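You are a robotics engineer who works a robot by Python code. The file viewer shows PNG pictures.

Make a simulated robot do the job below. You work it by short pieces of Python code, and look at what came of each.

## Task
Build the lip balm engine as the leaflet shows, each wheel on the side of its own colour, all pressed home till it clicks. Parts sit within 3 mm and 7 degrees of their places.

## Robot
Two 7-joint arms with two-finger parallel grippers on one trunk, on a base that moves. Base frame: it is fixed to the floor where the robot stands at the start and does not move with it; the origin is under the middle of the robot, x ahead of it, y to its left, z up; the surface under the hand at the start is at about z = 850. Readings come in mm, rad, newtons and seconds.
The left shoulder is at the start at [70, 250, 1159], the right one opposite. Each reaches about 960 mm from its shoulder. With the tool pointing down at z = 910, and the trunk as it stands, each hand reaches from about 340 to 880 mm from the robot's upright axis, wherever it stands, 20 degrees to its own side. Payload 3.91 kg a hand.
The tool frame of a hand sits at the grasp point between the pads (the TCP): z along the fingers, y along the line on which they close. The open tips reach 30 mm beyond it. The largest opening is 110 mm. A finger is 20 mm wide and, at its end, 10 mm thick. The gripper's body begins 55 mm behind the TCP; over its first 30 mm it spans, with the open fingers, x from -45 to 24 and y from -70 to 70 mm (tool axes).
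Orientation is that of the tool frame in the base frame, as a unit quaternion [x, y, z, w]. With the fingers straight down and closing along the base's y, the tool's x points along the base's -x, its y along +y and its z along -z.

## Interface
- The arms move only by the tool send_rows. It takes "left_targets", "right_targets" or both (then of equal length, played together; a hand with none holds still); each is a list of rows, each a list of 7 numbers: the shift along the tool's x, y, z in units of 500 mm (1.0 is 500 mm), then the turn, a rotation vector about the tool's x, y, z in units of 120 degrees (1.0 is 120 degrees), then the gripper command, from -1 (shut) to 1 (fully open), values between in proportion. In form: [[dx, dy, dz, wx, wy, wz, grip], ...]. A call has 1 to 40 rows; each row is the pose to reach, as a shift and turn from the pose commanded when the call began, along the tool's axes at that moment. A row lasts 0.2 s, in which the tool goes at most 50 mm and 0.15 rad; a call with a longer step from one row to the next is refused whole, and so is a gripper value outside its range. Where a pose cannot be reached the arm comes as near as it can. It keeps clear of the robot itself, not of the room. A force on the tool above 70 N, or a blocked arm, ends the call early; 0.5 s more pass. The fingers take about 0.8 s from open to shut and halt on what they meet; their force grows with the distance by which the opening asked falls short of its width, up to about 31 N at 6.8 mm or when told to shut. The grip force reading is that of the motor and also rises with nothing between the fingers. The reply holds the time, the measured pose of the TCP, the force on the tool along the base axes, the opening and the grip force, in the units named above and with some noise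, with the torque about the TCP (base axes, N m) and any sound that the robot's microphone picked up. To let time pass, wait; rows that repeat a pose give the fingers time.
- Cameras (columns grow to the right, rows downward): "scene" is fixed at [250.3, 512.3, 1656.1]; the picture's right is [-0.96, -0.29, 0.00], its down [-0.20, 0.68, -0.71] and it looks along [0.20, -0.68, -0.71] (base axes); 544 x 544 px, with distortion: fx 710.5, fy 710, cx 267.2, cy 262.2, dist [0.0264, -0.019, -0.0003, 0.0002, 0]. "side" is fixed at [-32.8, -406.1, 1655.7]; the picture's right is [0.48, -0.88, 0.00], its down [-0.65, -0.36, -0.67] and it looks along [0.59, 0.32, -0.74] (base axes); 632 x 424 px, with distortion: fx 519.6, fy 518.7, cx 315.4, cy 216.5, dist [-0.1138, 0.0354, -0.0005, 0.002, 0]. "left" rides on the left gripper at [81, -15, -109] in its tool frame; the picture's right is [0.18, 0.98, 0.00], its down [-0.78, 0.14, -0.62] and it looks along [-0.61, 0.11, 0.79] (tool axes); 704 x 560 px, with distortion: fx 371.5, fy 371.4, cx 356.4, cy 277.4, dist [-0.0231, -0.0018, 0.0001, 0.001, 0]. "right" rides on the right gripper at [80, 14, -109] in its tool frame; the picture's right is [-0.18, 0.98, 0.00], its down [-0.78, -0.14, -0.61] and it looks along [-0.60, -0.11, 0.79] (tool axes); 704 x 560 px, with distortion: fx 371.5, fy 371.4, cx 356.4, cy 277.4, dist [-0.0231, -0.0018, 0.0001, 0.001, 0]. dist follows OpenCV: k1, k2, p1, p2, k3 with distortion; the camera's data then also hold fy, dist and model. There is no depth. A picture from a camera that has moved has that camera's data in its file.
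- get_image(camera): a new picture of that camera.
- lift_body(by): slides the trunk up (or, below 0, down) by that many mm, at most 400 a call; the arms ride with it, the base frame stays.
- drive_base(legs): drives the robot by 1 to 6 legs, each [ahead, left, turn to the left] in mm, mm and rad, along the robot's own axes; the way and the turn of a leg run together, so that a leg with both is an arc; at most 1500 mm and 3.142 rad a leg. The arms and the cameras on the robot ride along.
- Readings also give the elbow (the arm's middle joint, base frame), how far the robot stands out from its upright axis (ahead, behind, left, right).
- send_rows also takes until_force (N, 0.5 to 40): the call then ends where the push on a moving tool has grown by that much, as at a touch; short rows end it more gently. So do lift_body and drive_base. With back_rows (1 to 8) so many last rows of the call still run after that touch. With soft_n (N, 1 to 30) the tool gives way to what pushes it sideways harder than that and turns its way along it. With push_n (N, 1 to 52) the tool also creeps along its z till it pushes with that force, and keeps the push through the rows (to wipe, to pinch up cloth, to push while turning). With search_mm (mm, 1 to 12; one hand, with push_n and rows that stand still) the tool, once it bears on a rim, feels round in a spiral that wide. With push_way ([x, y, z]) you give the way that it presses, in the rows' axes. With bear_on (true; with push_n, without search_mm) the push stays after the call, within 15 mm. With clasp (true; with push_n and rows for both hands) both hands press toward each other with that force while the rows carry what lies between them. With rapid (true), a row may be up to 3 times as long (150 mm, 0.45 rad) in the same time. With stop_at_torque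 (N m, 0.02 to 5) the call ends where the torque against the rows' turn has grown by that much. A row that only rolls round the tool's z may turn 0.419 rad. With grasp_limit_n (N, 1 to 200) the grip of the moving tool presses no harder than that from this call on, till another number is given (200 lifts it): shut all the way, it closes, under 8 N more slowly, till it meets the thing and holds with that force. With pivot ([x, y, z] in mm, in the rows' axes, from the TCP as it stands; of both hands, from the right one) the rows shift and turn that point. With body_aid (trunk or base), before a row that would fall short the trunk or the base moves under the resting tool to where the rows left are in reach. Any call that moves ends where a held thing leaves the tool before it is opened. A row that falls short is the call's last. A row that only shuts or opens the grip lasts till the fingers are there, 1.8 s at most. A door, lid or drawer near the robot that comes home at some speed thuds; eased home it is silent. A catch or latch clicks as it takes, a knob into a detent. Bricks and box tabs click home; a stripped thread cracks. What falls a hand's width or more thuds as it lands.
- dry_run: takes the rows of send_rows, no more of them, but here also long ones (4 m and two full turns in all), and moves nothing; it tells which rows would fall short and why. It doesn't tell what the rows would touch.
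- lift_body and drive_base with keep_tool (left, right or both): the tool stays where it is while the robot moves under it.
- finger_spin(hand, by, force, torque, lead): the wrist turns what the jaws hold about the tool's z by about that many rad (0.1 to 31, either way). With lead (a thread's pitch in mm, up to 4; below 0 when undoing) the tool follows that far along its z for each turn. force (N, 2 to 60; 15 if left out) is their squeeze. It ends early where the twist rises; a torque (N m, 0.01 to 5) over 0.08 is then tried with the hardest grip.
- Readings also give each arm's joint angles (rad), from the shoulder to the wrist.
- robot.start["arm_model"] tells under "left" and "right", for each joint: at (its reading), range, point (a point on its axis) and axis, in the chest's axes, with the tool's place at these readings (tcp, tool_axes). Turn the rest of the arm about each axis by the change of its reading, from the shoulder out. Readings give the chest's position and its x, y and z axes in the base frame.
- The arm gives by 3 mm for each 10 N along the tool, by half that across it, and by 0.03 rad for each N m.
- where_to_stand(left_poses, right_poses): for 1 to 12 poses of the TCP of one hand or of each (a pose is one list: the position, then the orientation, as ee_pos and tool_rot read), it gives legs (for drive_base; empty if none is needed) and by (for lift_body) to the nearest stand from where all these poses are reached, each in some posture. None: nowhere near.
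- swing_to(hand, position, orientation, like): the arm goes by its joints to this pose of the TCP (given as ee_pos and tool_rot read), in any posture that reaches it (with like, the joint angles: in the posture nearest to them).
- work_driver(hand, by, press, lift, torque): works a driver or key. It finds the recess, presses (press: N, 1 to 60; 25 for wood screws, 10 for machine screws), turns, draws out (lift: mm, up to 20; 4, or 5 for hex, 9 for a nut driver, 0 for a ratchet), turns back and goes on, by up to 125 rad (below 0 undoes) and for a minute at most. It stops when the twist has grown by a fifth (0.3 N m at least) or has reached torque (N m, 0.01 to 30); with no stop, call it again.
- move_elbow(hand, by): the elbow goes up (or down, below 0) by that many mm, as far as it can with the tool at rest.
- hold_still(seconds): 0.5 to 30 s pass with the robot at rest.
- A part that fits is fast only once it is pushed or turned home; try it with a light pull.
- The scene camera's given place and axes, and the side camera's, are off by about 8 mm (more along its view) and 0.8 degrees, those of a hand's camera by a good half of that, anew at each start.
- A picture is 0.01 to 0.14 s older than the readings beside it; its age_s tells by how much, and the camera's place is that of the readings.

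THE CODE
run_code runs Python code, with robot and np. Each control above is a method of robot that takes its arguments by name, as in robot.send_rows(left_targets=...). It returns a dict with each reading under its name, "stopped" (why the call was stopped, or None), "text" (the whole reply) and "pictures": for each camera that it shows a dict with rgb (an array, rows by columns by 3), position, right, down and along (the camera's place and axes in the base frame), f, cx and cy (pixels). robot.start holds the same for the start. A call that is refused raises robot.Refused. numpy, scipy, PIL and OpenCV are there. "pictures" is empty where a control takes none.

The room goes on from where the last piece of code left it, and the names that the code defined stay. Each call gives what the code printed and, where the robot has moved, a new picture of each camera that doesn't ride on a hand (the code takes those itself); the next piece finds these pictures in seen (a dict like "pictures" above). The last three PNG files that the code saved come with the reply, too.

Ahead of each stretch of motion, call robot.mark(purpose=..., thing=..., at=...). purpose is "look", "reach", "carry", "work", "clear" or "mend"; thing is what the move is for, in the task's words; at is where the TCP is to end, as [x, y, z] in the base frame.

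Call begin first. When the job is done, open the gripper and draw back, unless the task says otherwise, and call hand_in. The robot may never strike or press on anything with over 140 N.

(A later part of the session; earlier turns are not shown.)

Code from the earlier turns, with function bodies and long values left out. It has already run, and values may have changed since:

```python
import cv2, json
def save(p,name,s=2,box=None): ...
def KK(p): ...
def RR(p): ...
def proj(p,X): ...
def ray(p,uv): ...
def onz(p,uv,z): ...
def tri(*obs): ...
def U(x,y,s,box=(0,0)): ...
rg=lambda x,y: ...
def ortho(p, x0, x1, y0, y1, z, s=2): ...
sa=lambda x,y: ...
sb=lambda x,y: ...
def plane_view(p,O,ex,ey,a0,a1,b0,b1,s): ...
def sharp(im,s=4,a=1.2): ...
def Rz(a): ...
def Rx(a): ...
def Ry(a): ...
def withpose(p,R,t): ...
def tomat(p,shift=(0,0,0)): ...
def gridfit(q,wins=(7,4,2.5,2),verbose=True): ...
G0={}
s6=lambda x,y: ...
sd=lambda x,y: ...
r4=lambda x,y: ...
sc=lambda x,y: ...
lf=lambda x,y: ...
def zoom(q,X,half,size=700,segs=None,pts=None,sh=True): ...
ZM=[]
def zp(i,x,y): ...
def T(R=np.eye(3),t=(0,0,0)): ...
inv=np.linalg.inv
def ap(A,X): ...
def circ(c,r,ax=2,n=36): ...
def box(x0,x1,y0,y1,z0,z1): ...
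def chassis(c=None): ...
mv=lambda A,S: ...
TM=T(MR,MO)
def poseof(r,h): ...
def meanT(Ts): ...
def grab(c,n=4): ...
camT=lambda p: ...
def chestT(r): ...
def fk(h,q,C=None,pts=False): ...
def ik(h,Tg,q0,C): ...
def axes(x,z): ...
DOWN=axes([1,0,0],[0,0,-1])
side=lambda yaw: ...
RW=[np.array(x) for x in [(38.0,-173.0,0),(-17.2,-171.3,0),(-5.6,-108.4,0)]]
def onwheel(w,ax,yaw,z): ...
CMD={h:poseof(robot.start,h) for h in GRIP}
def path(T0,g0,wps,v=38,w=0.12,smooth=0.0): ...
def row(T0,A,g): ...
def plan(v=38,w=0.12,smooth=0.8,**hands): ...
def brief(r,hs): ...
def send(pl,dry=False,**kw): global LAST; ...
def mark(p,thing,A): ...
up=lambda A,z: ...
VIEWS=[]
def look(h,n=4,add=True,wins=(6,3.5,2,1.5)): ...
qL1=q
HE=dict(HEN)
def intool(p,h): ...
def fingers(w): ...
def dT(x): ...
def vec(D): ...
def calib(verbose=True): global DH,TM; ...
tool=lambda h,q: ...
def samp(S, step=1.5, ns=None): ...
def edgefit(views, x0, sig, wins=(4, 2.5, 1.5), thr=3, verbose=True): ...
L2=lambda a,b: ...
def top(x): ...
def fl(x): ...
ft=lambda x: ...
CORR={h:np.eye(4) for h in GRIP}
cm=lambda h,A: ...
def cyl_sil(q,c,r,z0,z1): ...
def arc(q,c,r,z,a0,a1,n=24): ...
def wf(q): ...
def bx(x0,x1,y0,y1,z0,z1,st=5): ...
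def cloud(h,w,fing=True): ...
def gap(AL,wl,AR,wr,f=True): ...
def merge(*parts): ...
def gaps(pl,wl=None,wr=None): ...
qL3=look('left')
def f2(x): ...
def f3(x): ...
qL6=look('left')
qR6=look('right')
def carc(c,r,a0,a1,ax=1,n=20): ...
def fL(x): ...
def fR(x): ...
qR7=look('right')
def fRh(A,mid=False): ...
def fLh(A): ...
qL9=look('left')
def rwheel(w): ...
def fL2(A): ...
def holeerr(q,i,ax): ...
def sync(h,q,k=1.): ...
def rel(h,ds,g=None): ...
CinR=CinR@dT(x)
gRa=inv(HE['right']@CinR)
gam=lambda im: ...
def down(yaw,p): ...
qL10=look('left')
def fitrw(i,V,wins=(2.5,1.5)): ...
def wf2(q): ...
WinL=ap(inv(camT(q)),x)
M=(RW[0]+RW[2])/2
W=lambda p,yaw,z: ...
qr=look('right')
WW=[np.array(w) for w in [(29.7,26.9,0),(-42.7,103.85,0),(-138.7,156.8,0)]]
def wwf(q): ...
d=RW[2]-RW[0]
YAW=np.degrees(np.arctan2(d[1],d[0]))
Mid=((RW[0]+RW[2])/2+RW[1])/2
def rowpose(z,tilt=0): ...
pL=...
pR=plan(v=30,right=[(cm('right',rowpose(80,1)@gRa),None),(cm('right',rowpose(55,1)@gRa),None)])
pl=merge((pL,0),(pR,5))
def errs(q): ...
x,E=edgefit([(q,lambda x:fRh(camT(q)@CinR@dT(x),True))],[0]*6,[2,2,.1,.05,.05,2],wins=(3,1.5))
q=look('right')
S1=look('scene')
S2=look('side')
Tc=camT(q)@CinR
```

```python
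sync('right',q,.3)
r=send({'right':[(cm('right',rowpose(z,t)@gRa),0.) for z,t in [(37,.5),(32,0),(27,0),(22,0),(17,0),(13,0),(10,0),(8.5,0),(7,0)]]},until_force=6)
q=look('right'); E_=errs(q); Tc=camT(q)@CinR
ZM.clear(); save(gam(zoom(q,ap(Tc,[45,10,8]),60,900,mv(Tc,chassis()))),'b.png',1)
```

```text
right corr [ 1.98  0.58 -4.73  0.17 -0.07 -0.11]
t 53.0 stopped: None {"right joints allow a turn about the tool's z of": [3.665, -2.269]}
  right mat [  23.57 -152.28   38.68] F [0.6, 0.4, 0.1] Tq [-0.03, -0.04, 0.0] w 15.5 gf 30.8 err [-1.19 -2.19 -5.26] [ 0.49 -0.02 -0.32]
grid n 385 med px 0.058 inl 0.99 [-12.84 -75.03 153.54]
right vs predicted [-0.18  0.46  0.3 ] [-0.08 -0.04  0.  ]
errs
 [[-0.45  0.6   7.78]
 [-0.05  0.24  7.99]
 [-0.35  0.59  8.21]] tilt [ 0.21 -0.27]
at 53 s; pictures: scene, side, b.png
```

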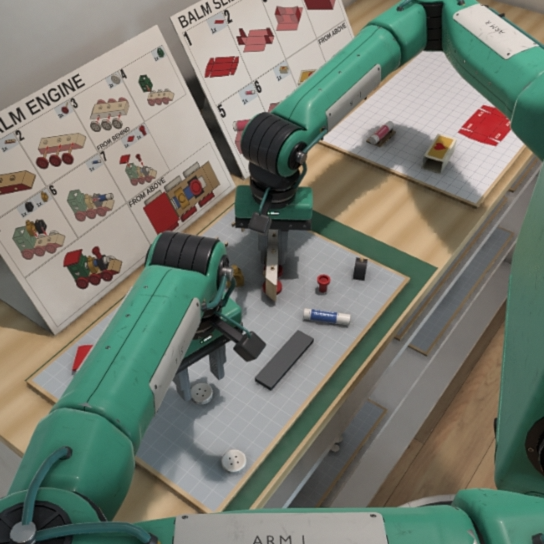

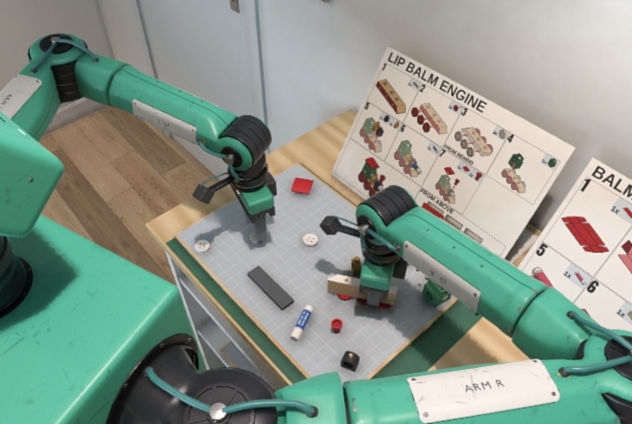

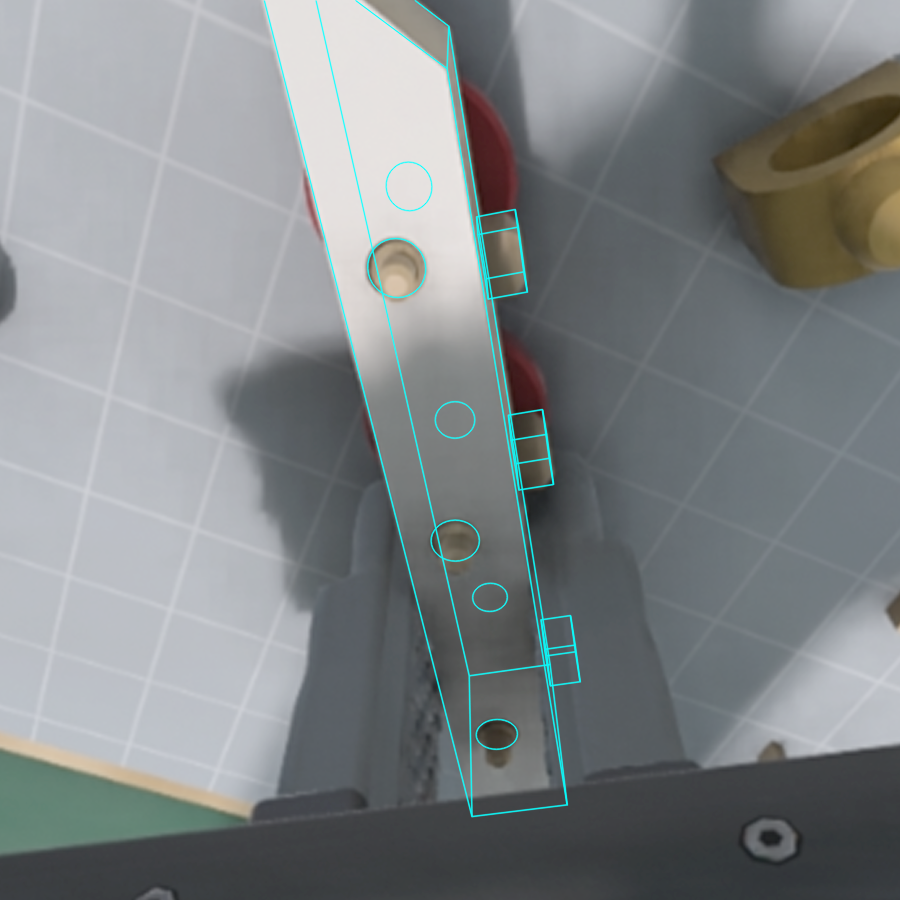

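```python
sync('right',q,.5)
PARK=T(Rz(175)@DOWN@Rx(-38),[75,-300,88]); print(PARK[:3,2],(PARK@HE['right'])[:3,3])
qq=withpose(q,(PARK@HE['right'])[:3,:3].T,(PARK@HE['right'])[:3,3]); print(proj(qq,[w+[0,0,50] for w in RW]))
print([gap(down(135,RW[0]+[0,0,z]),30,PARK,40) for z in (75,110,140)])
mark('clear','chassis',cm('right',PARK))
r=send({'right':[(CMD['right'],30.)]})
qR11=look('right'); 
x,E=edgefit([(qR11,lambda x:fRh(Tc@dT(x),True)[:3])],[0]*6,[.01,.01,2,.01,2,.01],wins=(3,1.5))
ql=look('left'); sync('left',ql)
x,E=edgefit([(k,wwf(k)) for k in [ql]],[*WW[1][:2],14.95,6.95,.9],[3,3,.02,.02,.02],wins=(3,1.5)); WW[1]=np.r_[x[:2],0]
ZM.clear(); save(gam(zoom(ql,WW[1]+[0,0,4],30,700,[circ(WW[1]+[0,0,z],15) for z in (1,7)],E[0])),'b.png',1)
pR=plan(v=26,smooth=.5,right=[(up(CMD['right'],65),None),(cm('right',PARK),40)])
pL=plan(v=8,left=[(cm('left',down(165,WW[1]+[0,0,31])),38)])
pl=merge((pR,0),(pL,4)); gaps(pl); send(pl,dry=True)
print([round(ap(inv(TM)@a@inv(CORR['right']),cloud('right',g))[:,2].min()) for a,g in pl['right']])
```

```text
right corr [ 2.    0.58 -4.85  0.16 -0.25 -0.13]
[ 0.05  0.61 -0.79] [ -14.83 -352.75  185.83]
[[496.32  39.19]
 [532.69 -24.8 ]
 [567.96 -86.3 ]]
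[np.float64(49.1505684842282), np.float64(49.1505684842282), np.float64(55.36423246460461)]
t 53.6 stopped: None {'left_mean force': [-0.22, -0.03, 0.02], 'right_mean force': [0.46, -0.2, 0.16], "right joints allow a turn about the tool's z of": [3.665, -2.269]}
  right mat [  24.56 -150.55   37.98] F [-0.1, -0.6, 0.1] Tq [0.0, 0.02, -0.03] w 30.4 gf 0.0 err [ 0.31 -0.89 -5.96] [ 0.56  0.07 -0.32]
grid n 369 med px 0.052 inl 0.98 [-12.07 -74.75 153.58]
right vs predicted [ 0.17 -0.48  0.24] [ 0.03 -0.05 -0.02]
fit [0.   0.   0.26 0.   0.12 0.  ] sd [0.01 0.01 0.06 0.01 0.04 0.01] n [58] med 0.11
grid n 445 med px 0.063 inl 0.90 [-121.52  113.39  166.71]
left vs predicted [ 0.68 -0.84 -0.11] [0.01 0.08 0.11]
left corr [-0.37  0.58  1.93  0.13 -0.14  0.16]
fit [-42.66 103.99  14.95   6.95   0.9 ] sd [0.04 0.06 0.01 0.01 0.01] n [42] med 0.08
gaps [69, 71, 81, 103, 130, 159, 189, 220, 250, 265, 280, 295, 303]
every row is in reach
[21, 47, 69, 70, 67, 63, 60, 57, 54, 51, 49, 47, 46]
at 54 s; pictures: scene, side, b.png
```

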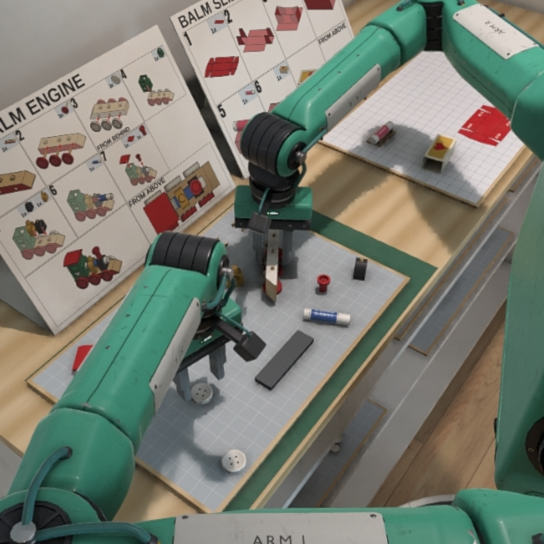

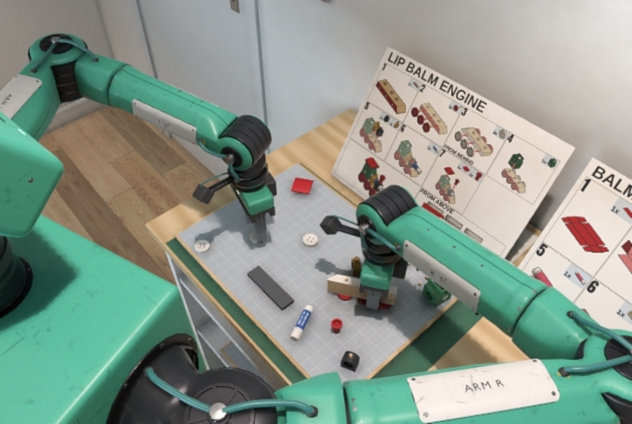

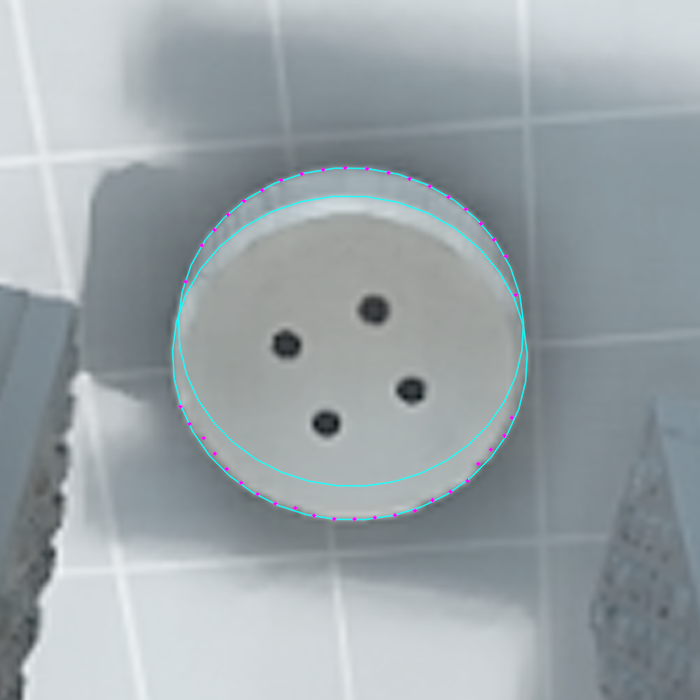

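```python
PARK=T(Rz(175)@DOWN@Rx(-38),[10,-312,90])
qq=withpose(q,(PARK@HE['right'])[:3,:3].T,(PARK@HE['right'])[:3,3]); print(proj(qq,[w+[0,0,50] for w in RW]))
print([gap(down(135,RW[0]+[0,0,z]),30,PARK,40) for z in (75,110,140)])
pR=plan(v=26,smooth=.5,right=[(up(CMD['right'],65),None),(cm('right',PARK),40)])
pl=merge((pR,0),(pL,6)); gaps(pl)
mark('reach','white wheel',pl['left'][-1][0]); r=send(pl)
ql=look('left'); d=vec(inv(down(165,WW[1]+[0,0,31]))@tool('left',ql)); print(d)
qR12=look('right'); S1=look('scene');S2=look('side'); Tc=camT(q)@CinR@T(t=[0,0,.2])
ZM.clear(); save(gam(np.hstack([zoom(k,ap(Tc,[40,0,8]),70,620,mv(Tc,chassis())) for k in (qR12,S1,S2)])),'b.png',1)
```

```text
[[507.36 148.25]
 [537.11  96.86]
 [566.27  46.68]]
[np.float64(42.955026727098506), np.float64(53.86409355051011), np.float64(58.74317345947593)]
gaps [69, 71, 81, 104, 132, 163, 195, 229, 249, 264, 280, 296, 305]
t 56.7 stopped: None {"left joints allow a turn about the tool's z of": [0.698, -5.236], "right joints allow a turn about the tool's z of": [5.411, -0.524]}
  right mat [   7.5  -315.59   89.48] F [-0.7, -0.5, 0.4] Tq [0.03, 0.0, 0.01] w 39.5 gf 0.0 err [-0.68 -1.08 -4.7 ] [ 0.33 -0.1  -0.32]
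  left mat [-43.03 104.58  31.28] F [-0.3, -0.7, -0.6] Tq [0.0, 0.01, 0.0] w 38.3 gf 0.1 err [-0.78  0.41  2.21] [0.01 0.22 0.37]
grid n 361 med px 0.061 inl 0.89 [-120.02  113.43  142.4 ]
left vs predicted [ 0.16  0.73 -1.12] [0.03 0.14 0.02]
[ 0.23  0.3  -0.39  0.17  0.02 -0.09]
grid n 566 med px 0.065 inl 0.97 [ -81.7  -368.99  186.52]
right vs predicted [ 0.73  0.7  -0.66] [-0.08  0.01  0.14]
at 57 s; pictures: scene, side, b.png
```

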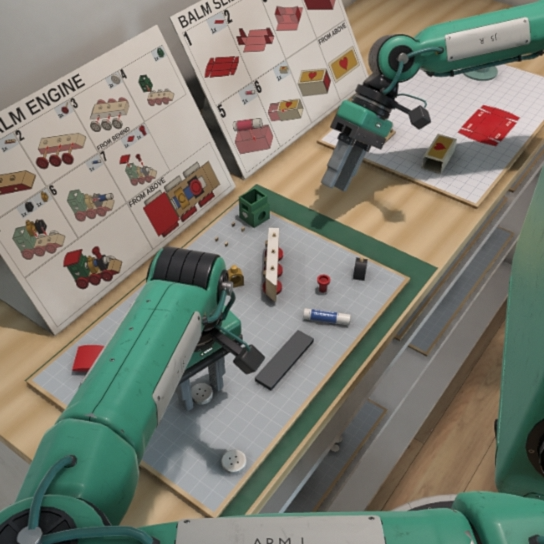

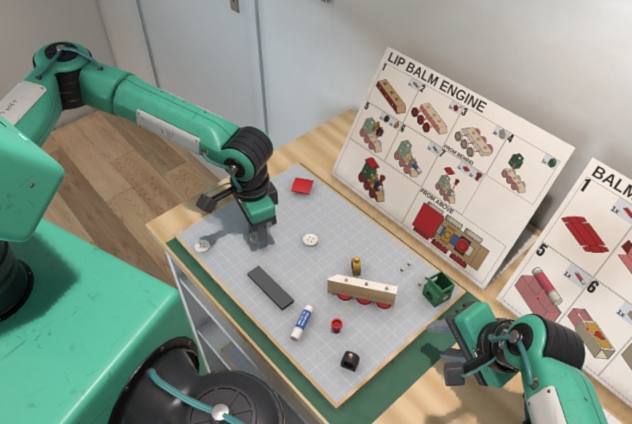

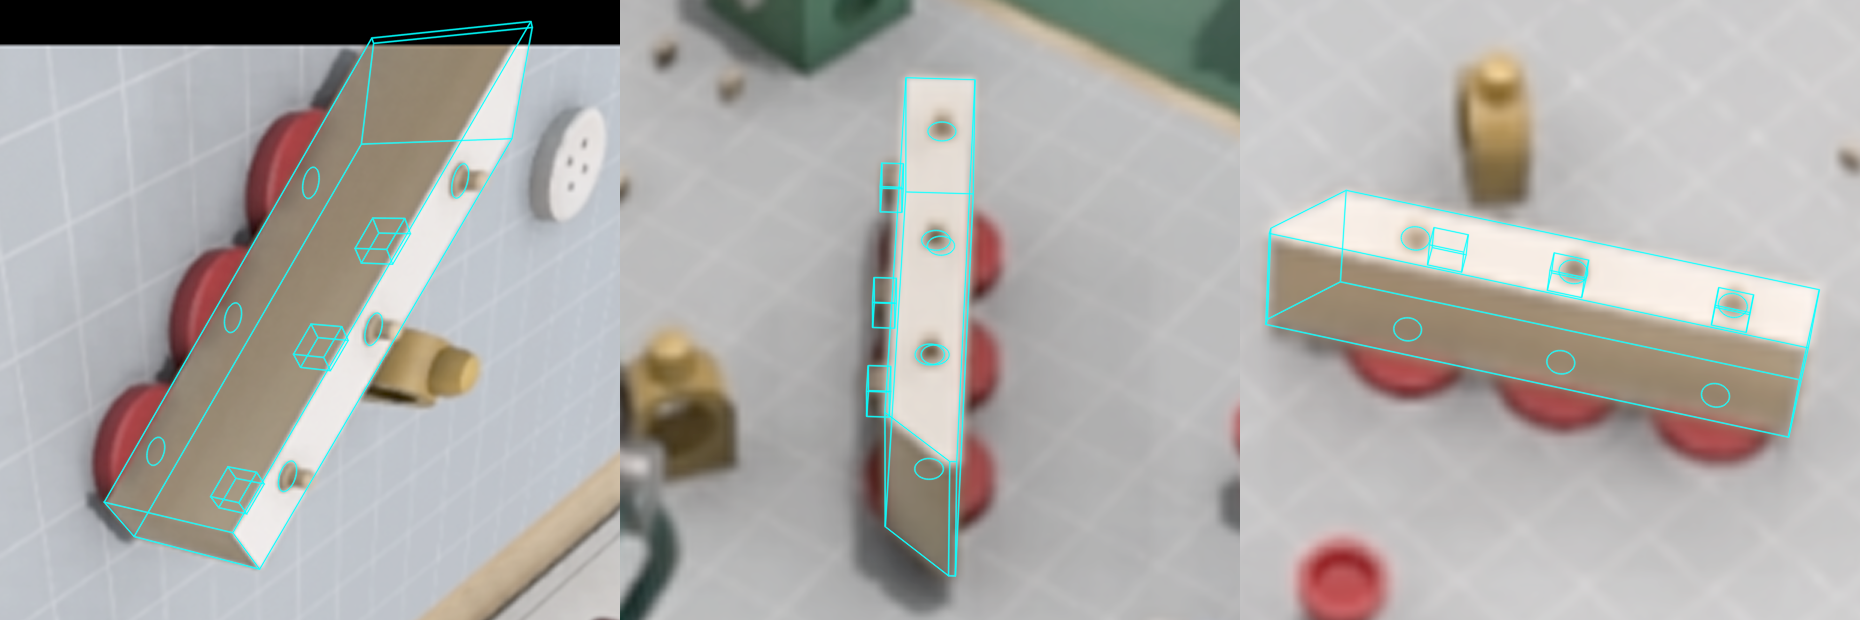

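```python
def dots(q,c):
    # centroids of the four button holes round the 3D point c
    g=np.asarray(q['rgb']).mean(2); u=proj(q,c)[0]; sc_=q['f']/((c-q['position'])@q['along'])
    Y,X=np.mgrid[:g.shape[0],:g.shape[1]]; m=np.hypot(X-u[0],Y-u[1])<9*sc_
    bg=cv2.morphologyEx(g.astype(np.float32),cv2.MORPH_CLOSE,np.ones((int(4*sc_)|1,)*2,np.uint8)); w=np.clip(1-g/bg-.25,0,1)*m
    from scipy.ndimage import label,center_of_mass,sum as nsum
    lb,n=label(w>0); s=nsum(w,lb,range(1,n+1)); k=np.argsort(-s)[:4]+1
    return np.array(center_of_mass(w,lb,k))[:,::-1]
def wwh(q): return lambda x:[arc(q,x,14.95,x[2]+6.95,140,220),arc(q,x,14.95,x[2]+.9,-50,50)]
def gripw(i):
    global WinL,D0
    r=send({'left':[(CMD['left'],0.)]},grasp_limit_n=200); assert 27<r['left_width']<31
    q=look('left'); sync('left',q,.5); t=tool('left',q); w=WW[i]-t[:3,1]*((WW[i]-ap(t,[0,0,27]))@t[:3,1]); w[2]=0
    x,E=edgefit([(q,wwh(q))],w,[3,3,.01],wins=(3,1.5)); D0=dots(q,x+[0,0,7]); dc=onz(q,D0,7.1).mean(0); print('dots',dc,'in tool',ap(inv(t),x))
    x[:2]=(x[:2]+dc[:2])/2; WinL=ap(inv(camT(q)),x); return q,x,E
q,x,E=gripw(1)
mark('carry','white wheel',cm('left',down(138,RW[0]+[0,0,76])))
r=send(rel('left',[[0,0,3],[0,0,9]])); q2=look('left'); print(dots(q2,ap(camT(q2),WinL)+[0,0,7]).mean(0)-D0.mean(0))
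ZM.clear(); save(gam(np.hstack([zoom(q,x+[0,0,4],30,700,[circ(x+[0,0,z],15) for z in (1,7)],np.vstack([E[0],D0])),zoom(q2,ap(camT(q2),WinL)+[0,0,4],30,700)])),'b.png',1)
```

```text
t 57.3 stopped: None {'left_mean force': [0.2, -0.19, 0.04], 'right_mean force': [0.01, -0.2, -0.27], "left joints allow a turn about the tool's z of": [0.698, -5.236]}
  left mat [-42.56 105.07  30.28] F [1.1, 0.7, 0.1] Tq [0.01, 0.02, 0.0] w 29.0 gf 30.8 err [-0.18  0.71  1.21] [0.12 0.19 0.37]
grid n 363 med px 0.059 inl 0.90 [-119.5   113.44  141.95]
left vs predicted [ 0.23  0.79 -1.07] [0.03 0.14 0.02]
left corr [-0.32  0.36  1.84  0.05 -0.2   0.2 ]
fit [-41.98 104.19   0.  ] sd [0.04 0.08 0.01] n [44] med 0.10
dots [-41.94 104.21   7.1 ] in tool [-0.56  0.02 30.82]
t 58.0 stopped: None {"left joints allow a turn about the tool's z of": [0.698, -5.236]}
  left mat [-41.69 104.42  39.58] F [-0.4, 0.1, 0.0] Tq [0.0, 0.01, 0.0] w 29.0 gf 30.7 err [ 0.42 -0.19  1.51] [0.01 0.22 0.37]
grid n 403 med px 0.063 inl 0.92 [-119.12  113.25  151.15]
left vs predicted [ 0.32 -0.99  0.42] [-0.02  0.09 -0.02]
[-0.02 -0.01]
at 58 s; pictures: scene, side, b.png
```

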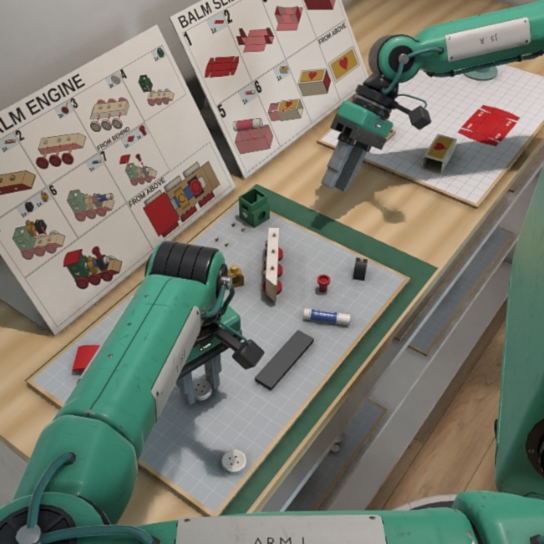

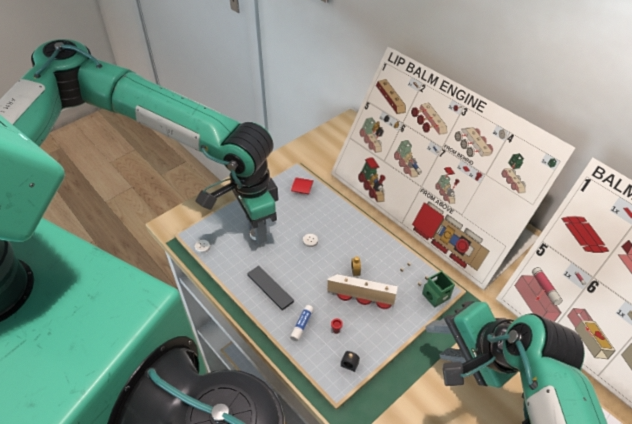

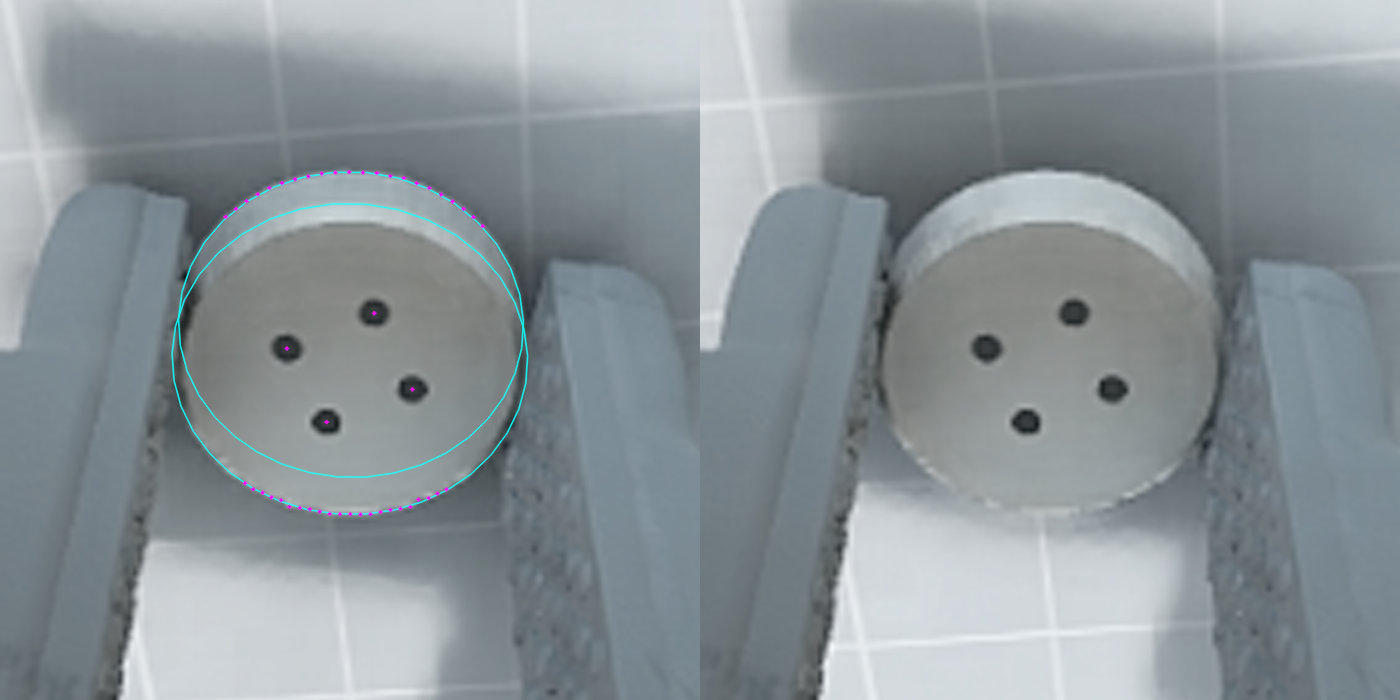

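```python
def wface(A,x0=-17,holes=(0,36,72)):
    w=18.2; return mv(A,[L2([x0,w,0],[100,w,0]),L2([x0,w,16],[88,w,16])]+([L2([-18,w,1],[-18,w,15])] if x0<-15 else [])+[carc([h,w,7],3.2,-100,100,n=14) for h in holes])
x,E=edgefit([(qR11,lambda x:wface(Tc@dT(x),45)),(qR12,lambda x:wface(Tc@dT(x),holes=())),(S1,lambda x:wface(Tc@dT(x),holes=())),(S2,lambda x:wface(Tc@dT(x),holes=()))],[0]*6,[2,.2,2,.1,2,.1],wins=(2,1.5))
Tc=Tc@dT(x); PIN=[ap(Tc,[36*i,18,7]) for i in range(3)]; print(PIN)
def heldW(q,yaw):
    w=ap(camT(q),WinL); return inv(T(Rz(yaw),w))@tool('left',q)
gW=heldW(q,165)
pl=plan(v=30,left=[(up(CMD['left'],30),None),(W(PIN[2]+[-20,60,0],148,72),None),(W(PIN[0],138,70),None),(W(PIN[0],138,54),None)]); gaps(pl,30); send(pl,dry=True)
r=send(pl)
def werr(q,i): 
    w=ap(camT(q),WinL); e=w-np.r_[PIN[i][:2],0]; print('wheel-pin',e,'slip px',dots(q,w+[0,0,7]).mean(0)-D0.mean(0)); return e
q=look('left'); werr(q,0); sync('left',q,.8); qr=look('right')
def wwheel(w): return [circ(w+[0,0,z],15) for z in (1,7)]
def pin(p): return [circ([p[0],p[1],z],r) for z,r in [(44.5,3),(49.5,1.6)]]
def showw(q,qr,i,name='b.png'):
    w=ap(camT(q),WinL); ZM.clear(); save(gam(np.hstack([zoom(k,w,h,800,wwheel(w)+sum([pin(p) for p in PIN],[])) for k,h in ((q,55),(qr,35))])),name,1)
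showw(q,qr,0)
```

```text
fit [-0.17 -0.2   0.4  -0.88  0.26 -0.33] sd [0.04 0.05 0.08 0.19 0.04 0.04] n [94, 150, 157, 155] med 0.15
[array([  34.43, -167.76,   43.68]), array([  14.35, -137.88,   43.69]), array([  -5.73, -108.  ,   43.7 ])]
gaps [305, 292, 267, 241, 215, 190, 166, 142, 118, 96, 75, 57, 48]
every row is in reach
t 61.0 stopped: None {"left joints allow a turn about the tool's z of": [0.175, -5.76]}
  left mat [  35.56 -167.35   83.38] F [-0.2, -1.0, 0.6] Tq [0.0, -0.02, 0.03] w 29.0 gf 30.8 err [ 0.93 -0.36  0.4 ] [-0.17 -0.07 -0.17]
grid n 380 med px 0.043 inl 0.98 [ -28.72 -123.72  195.45]
left vs predicted [-0.15 -0.81  0.02] [-0.06  0.06 -0.03]
wheel-pin [ 1.98 -0.4  53.92] slip px [-0.03 -0.  ]
left corr [ 0.94 -0.49  1.78  0.01  0.06 -0.08]
grid n 375 med px 0.067 inl 0.96 [ -82.34 -368.15  186.71]
right vs predicted [-0.09  0.82 -0.28] [-0.02  0.04  0.05]
at 61 s; pictures: scene, side, b.png
```

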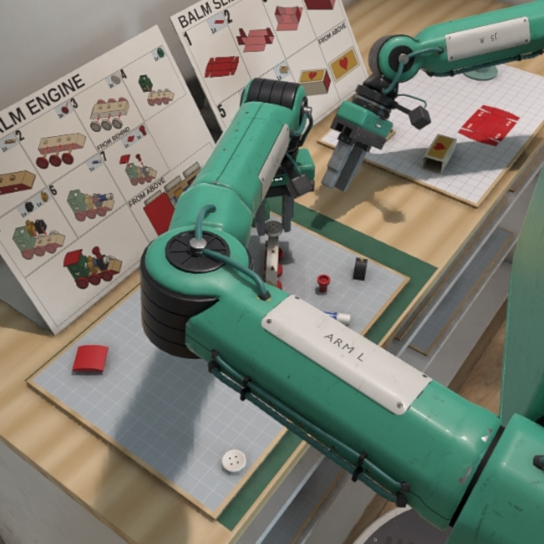

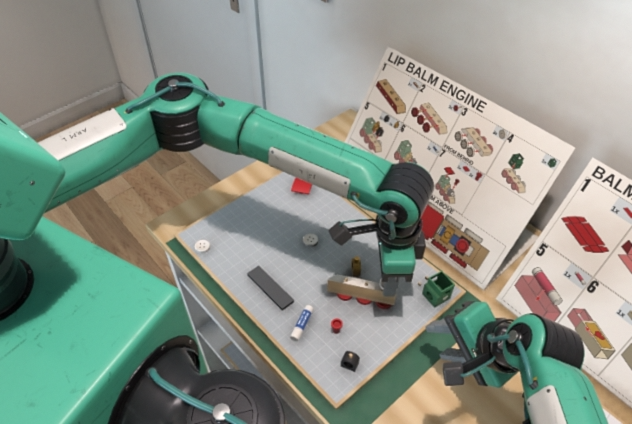

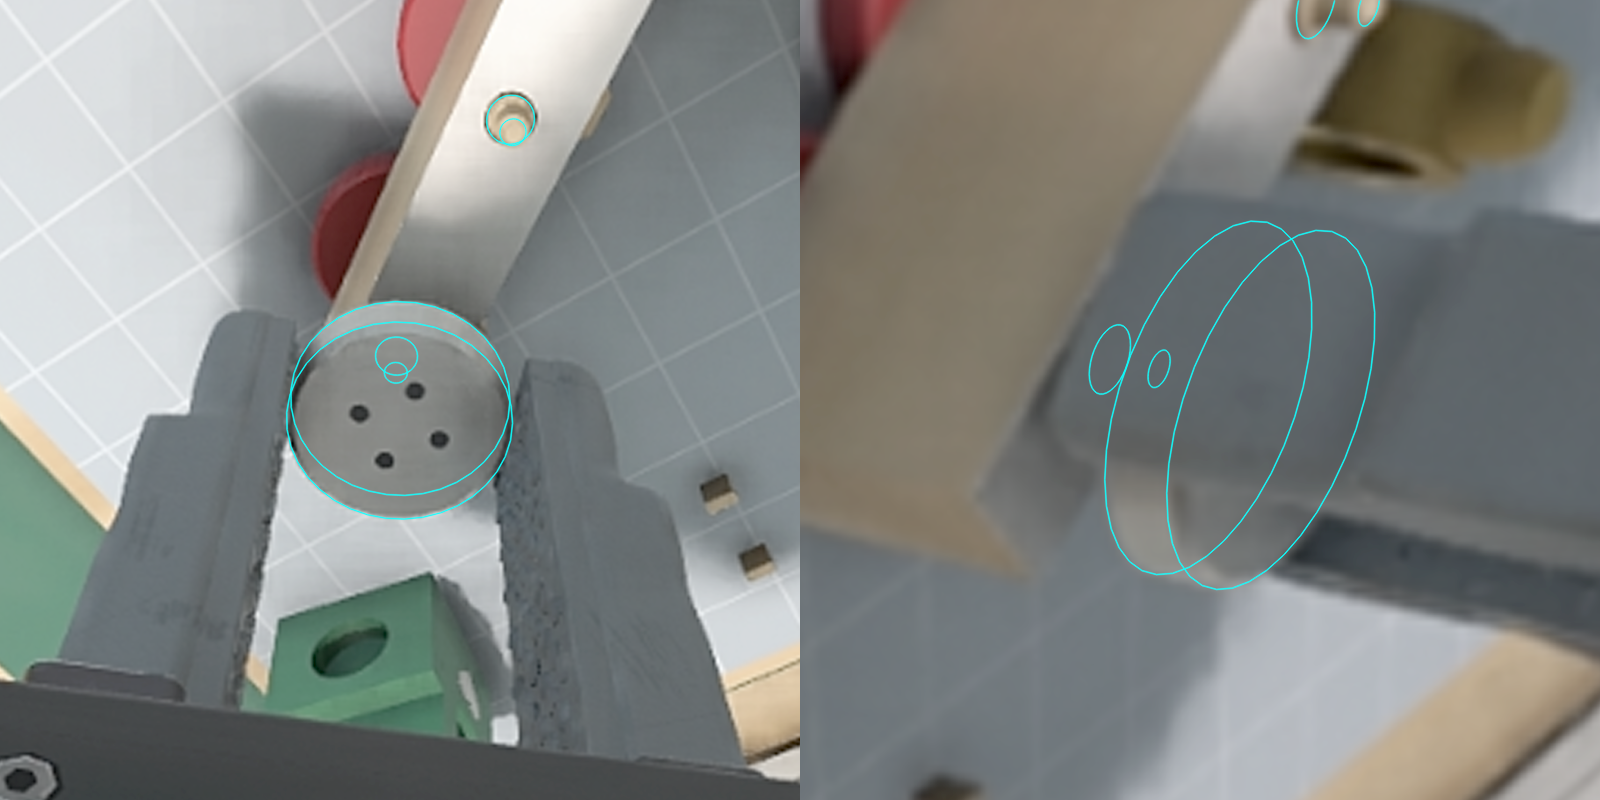

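```python
mark('work','white wheel',W(PIN[0],138,44.5))
r=send(plan(v=3,left=[(W(PIN[0],138,51.3),None)]))
q=look('left'); werr(q,0); sync('left',q,.5)
r=send({'left':[(W(PIN[0],138,z),0.) for z in [50.5,49.8,49,48.2,47.4,46.5,45.5,44.5,43.5]]},until_force=5); print(r['text'][-250:])
q=look('left'); e=werr(q,0); qr=look('right'); showw(q,qr,0)
```

```text
t 61.8 stopped: None {"left joints allow a turn about the tool's z of": [0.175, -5.76]}
  left mat [  34.89 -166.95   80.58] F [-0.8, 0.0, -0.3] Tq [0.01, -0.03, 0.01] w 29.0 gf 30.9 err [ 1.78 -0.46  0.23] [0.21 0.01 0.32]
grid n 386 med px 0.047 inl 0.99 [ -30.3  -124.59  193.11]
left vs predicted [ 0.33 -0.34  0.6 ] [-0.02  0.03 -0.04]
wheel-pin [-0.01  0.46 50.87] slip px [-0.02 -0.  ]
left corr [ 0.85 -0.64  1.56  0.03 -0.05  0.03]
t 63.9 stopped: None {"left joints allow a turn about the tool's z of": [0.175, -5.76], 'heard': 'snap'}
  left mat [  34.5  -166.45   76.28] F [0.7, -0.6, 4.6] Tq [-0.04, -0.07, 0.0] w 29.0 gf 31.1 err [1.67 0.29 3.51] [ 0.46 -0.17  0.42]
unk travel left (down, up): [-590.0, 350.0]
robot x, y, heading: [-1.3, 1.8, 0.002]
stands out: [537.0, 290.0, 322.0, 720.0]
chest position: [2.8, -3.4, 1155.0]
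chest axes: [[1.0, 0.0, -0.0027], [0.0, 1.0, 0.0027], [0.0027, -0.0027, 1.0]]
heard: snap
grid n 383 med px 0.045 inl 0.99 [ -30.55 -125.09  187.15]
left vs predicted [ 1.02 -0.21  0.43] [0.02 0.02 0.04]
wheel-pin [ 0.13  0.1  45.04] slip px [-0.02 -0.03]
grid n 382 med px 0.062 inl 0.97 [ -82.5  -368.41  186.57]
right vs predicted [-0.15  0.92 -0.32] [-0.02  0.06  0.05]
at 64 s; pictures: scene, side, b.png
```

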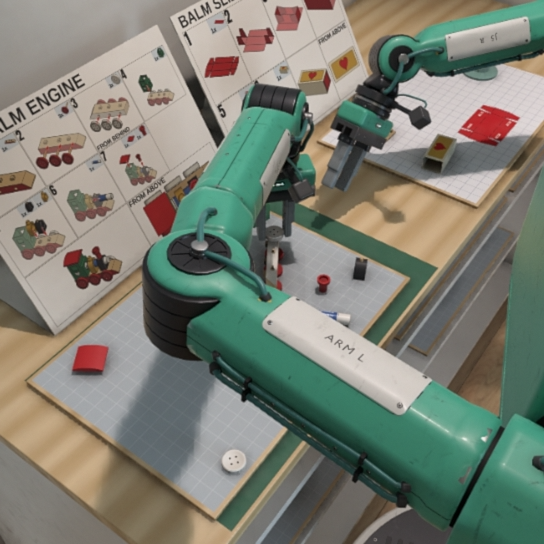

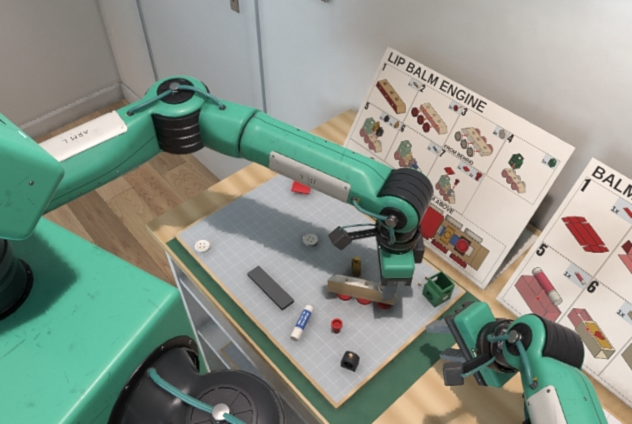

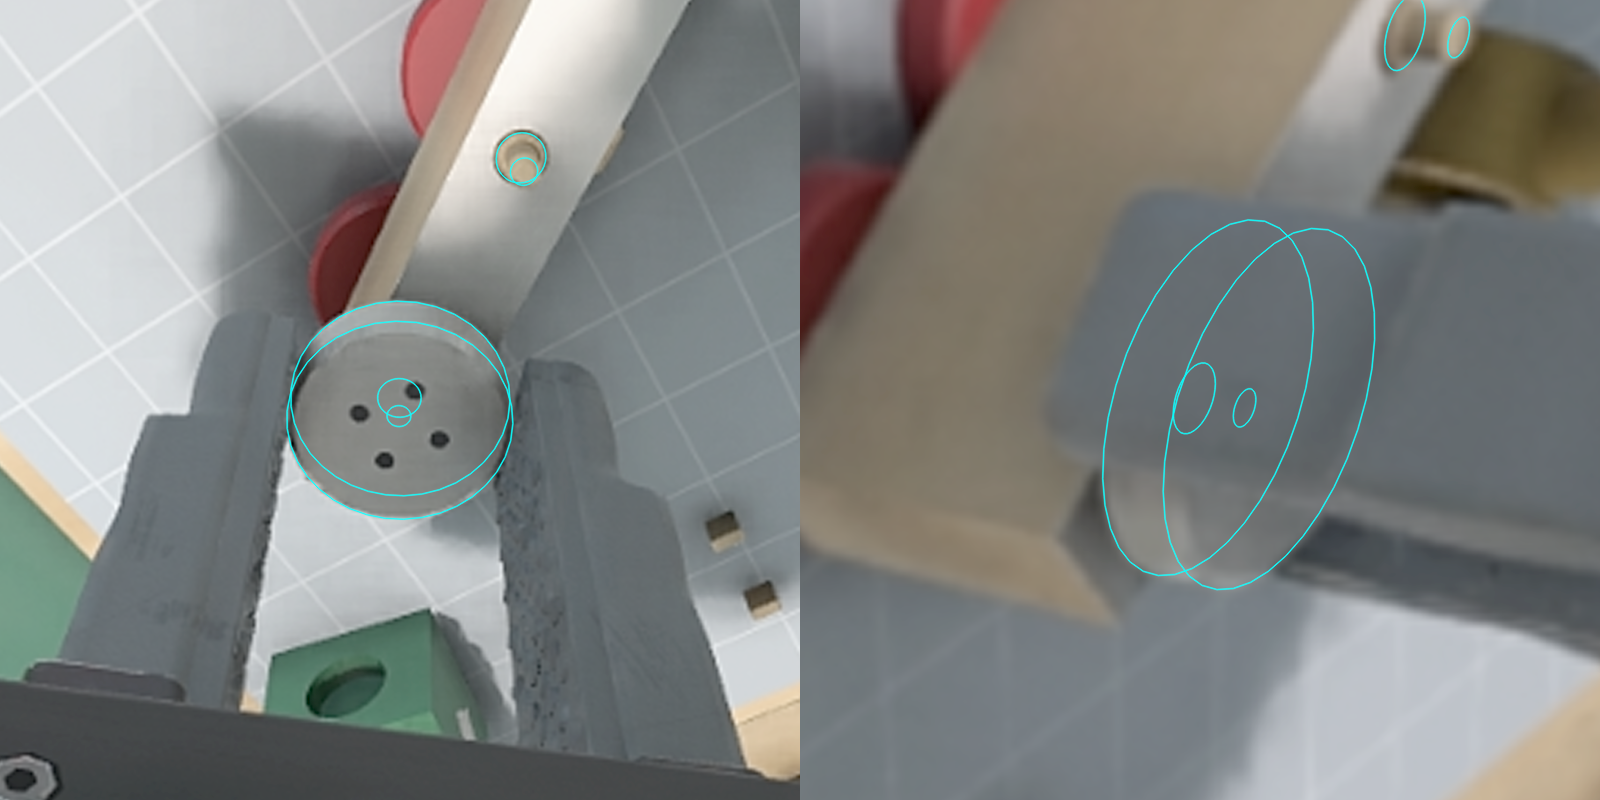

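```python
mark('clear','white wheel',up(CMD['left'],30))
r=send({'left':[(up(CMD['left'],1),39.)]*2})
def fetchw(i,yaw):
    pl=plan(v=38,smooth=.45,left=[(up(CMD['left'],32),None),(cm('left',down(yaw,WW[i]+[0,0,95])),None),(cm('left',down(yaw,WW[i]+[0,0,48])),None)]); send(pl,dry=True)
    mark('reach','white wheel',cm('left',down(yaw,WW[i]+[0,0,31]))); r=send(pl)
    ql=look('left'); sync('left',ql,.8)
    x,E=edgefit([(k,wwf(k)) for k in [ql]],[*WW[i][:2],14.95,6.95,.9],[3,3,.02,.02,.02],wins=(3,1.5)); WW[i]=np.r_[x[:2],0]
    r=send(plan(v=8,left=[(cm('left',down(yaw,WW[i]+[0,0,31.2])),None)]))
    ql=look('left'); d=vec(inv(down(yaw,WW[i]+[0,0,31]))@tool('left',ql)); print(d); assert abs(d[:3]).max()<2
fetchw(2,180)
q,x,E=gripw(2); gW=heldW(q,180)
qr=look('right'); S1=look('scene');S2=look('side')
ZM.clear(); save(gam(np.hstack([zoom(k,ap(Tc,[40,0,8]),70,620,mv(Tc,chassis())+wwheel(np.r_[PIN[0][:2],45])) for k in (qr,S1,S2)])),'b.png',1)
save(gam(zoom(q,x+[0,0,4],30,600,wwheel(x),np.vstack([E[0],D0]))),'a.png',1)
```

```text
t 64.5 stopped: None {"left joints allow a turn about the tool's z of": [0.175, -5.76]}
  left mat [  34.55 -167.5    73.38] F [-0.6, -0.5, -0.3] Tq [0.0, 0.02, -0.01] w 39.2 gf 0.1 err [ 1.37 -0.71 -0.39] [ 0.42 -0.02  0.32]
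every row is in reach
t 67.9 stopped: None {"left joints allow a turn about the tool's z of": [1.047, -4.887]}
  left mat [-140.48  156.14   49.08] F [0.0, -0.4, 0.9] Tq [-0.04, 0.03, 0.01] w 39.2 gf 0.1 err [-0.14  0.14  2.64] [0.07 0.15 0.09]
grid n 216 med px 0.092 inl 0.84 [-217.18  144.22  160.78]
left vs predicted [ 0.18  0.37 -0.35] [-0.06 -0.01  0.07]
left corr [ 0.15  0.09  2.97  0.04 -0.1   0.12]
fit [-138.9   157.02   14.95    6.95    0.9 ] sd [0.05 0.06 0.01 0.01 0.01] n [44] med 0.12
t 69.2 stopped: None {"left joints allow a turn about the tool's z of": [1.047, -4.887]}
  left mat [-138.76  156.96   30.68] F [0.2, -0.3, 0.5] Tq [0.02, 0.02, 0.01] w 39.2 gf 0.0 err [ 0.23 -0.24  2.45] [0.09 0.19 0.18]
grid n 140 med px 0.074 inl 0.85 [-216.22  144.75  141.44]
left vs predicted [-0.54 -0.95 -0.19] [ 0.02 -0.    0.06]
[ 0.41 -0.68  0.54 -0.05  0.03 -0.07]
t 69.8 stopped: None {'left_mean force': [0.05, 0.16, -0.12], 'right_mean force': [-0.09, -0.11, 0.16], "left joints allow a turn about the tool's z of": [1.047, -4.887]}
  left mat [-137.93  156.4    30.68] F [-1.6, -0.1, 0.3] Tq [0.02, 0.03, -0.03] w 28.8 gf 30.6 err [ 0.83 -1.04  2.45] [0.22 0.28 0.18]
grid n 151 med px 0.093 inl 0.88 [-215.22  145.17  141.76]
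left vs predicted [-0.12  0.22  0.13] [ 0.07 -0.05  0.04]
left corr [ 0.32  0.3   2.66  0.03 -0.18  0.13]
fit [-137.61  156.7     0.  ] sd [0.05 0.12 0.01] n [44] med 0.29
dots [-137.27  156.7     7.1 ] in tool [-1.04  0.1  30.58]
grid n 545 med px 0.058 inl 0.97 [ -82.38 -368.38  186.56]
right vs predicted [-0.09  0.82 -0.33] [-0.01  0.05  0.05]
at 70 s; pictures: scene, side, b.png, a.png
```

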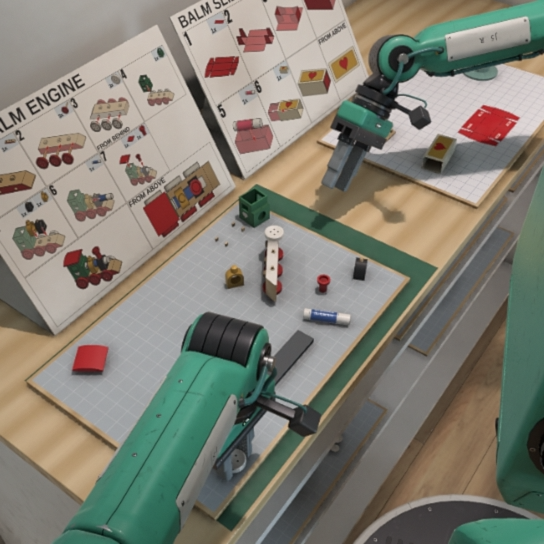

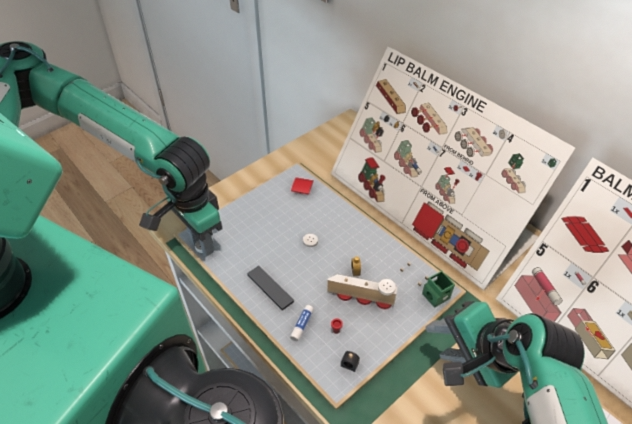

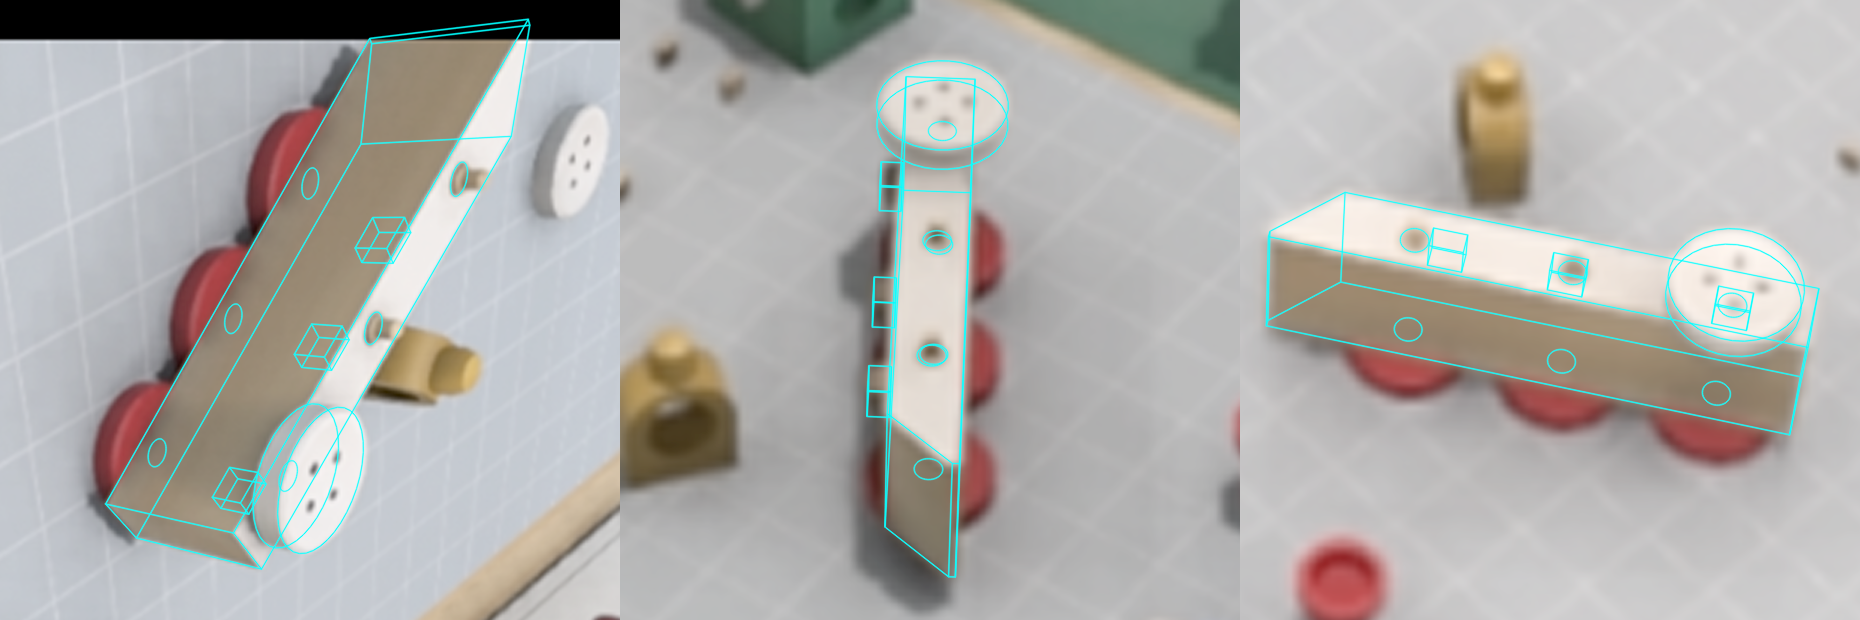

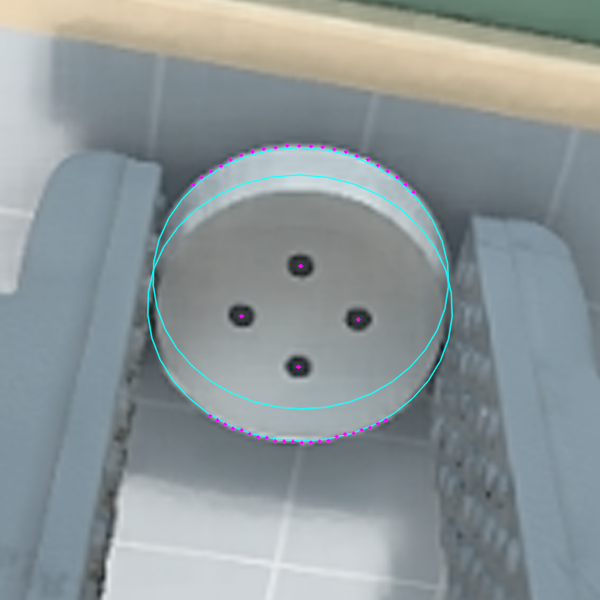

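```python
Lv=[v for h,v in VIEWS if h=='left']
def wheelpose(q,w0,rd=None):
    # w0: bottom centre guess in mat frame; returns x,y,z,tilt about X,Y
    D=dots(q,w0+[0,0,7]); x=np.r_[w0,0,0]
    def f(x):
        A=T(Rx(x[3])@Ry(x[4]),x[:3])@T(t=-x[:3]); return mv(A,[arc(q,x,14.95,x[2]+6.95,130,230),arc(q,x,14.95,x[2]+.9,-60,60)])
    x,E=edgefit([(q,f)],x,[3,3,3,10,10],wins=(3,1.5))
    n=(Rx(x[3])@Ry(x[4]))[:,2]; c=x[:3]+7.1*n; d=ray(q,D); X=q['position']+d*(((c-q['position'])@n)/(d@n))[:,None]
    print('  dots off',X.mean(0)-c,'radii',np.linalg.norm(X-X.mean(0),axis=1))
    return x
wheelpose(Lv[-2],WW[2]); wheelpose(Lv[-1],x)
ZM.clear(); save(gam(np.hstack([zoom(k,x+[0,0,4],22,800) for k in Lv[-2:]])),'a.png',1)
```

```text
fit [-138.98  156.99    0.11    0.32    0.05] sd [0.43 0.11 0.7  1.15 1.2 ] n [44] med 0.10
  dots off [0.08 0.05 0.  ] radii [5.67 5.69 5.65 5.64]
fit [-138.21  156.6     1.37    0.15   -0.61] sd [0.43 0.11 0.69 1.02 1.21] n [44] med 0.10
  dots off [ 0.23 -0.    0.  ] radii [5.64 5.68 5.72 5.61]
at 70 s; pictures: a.png
```

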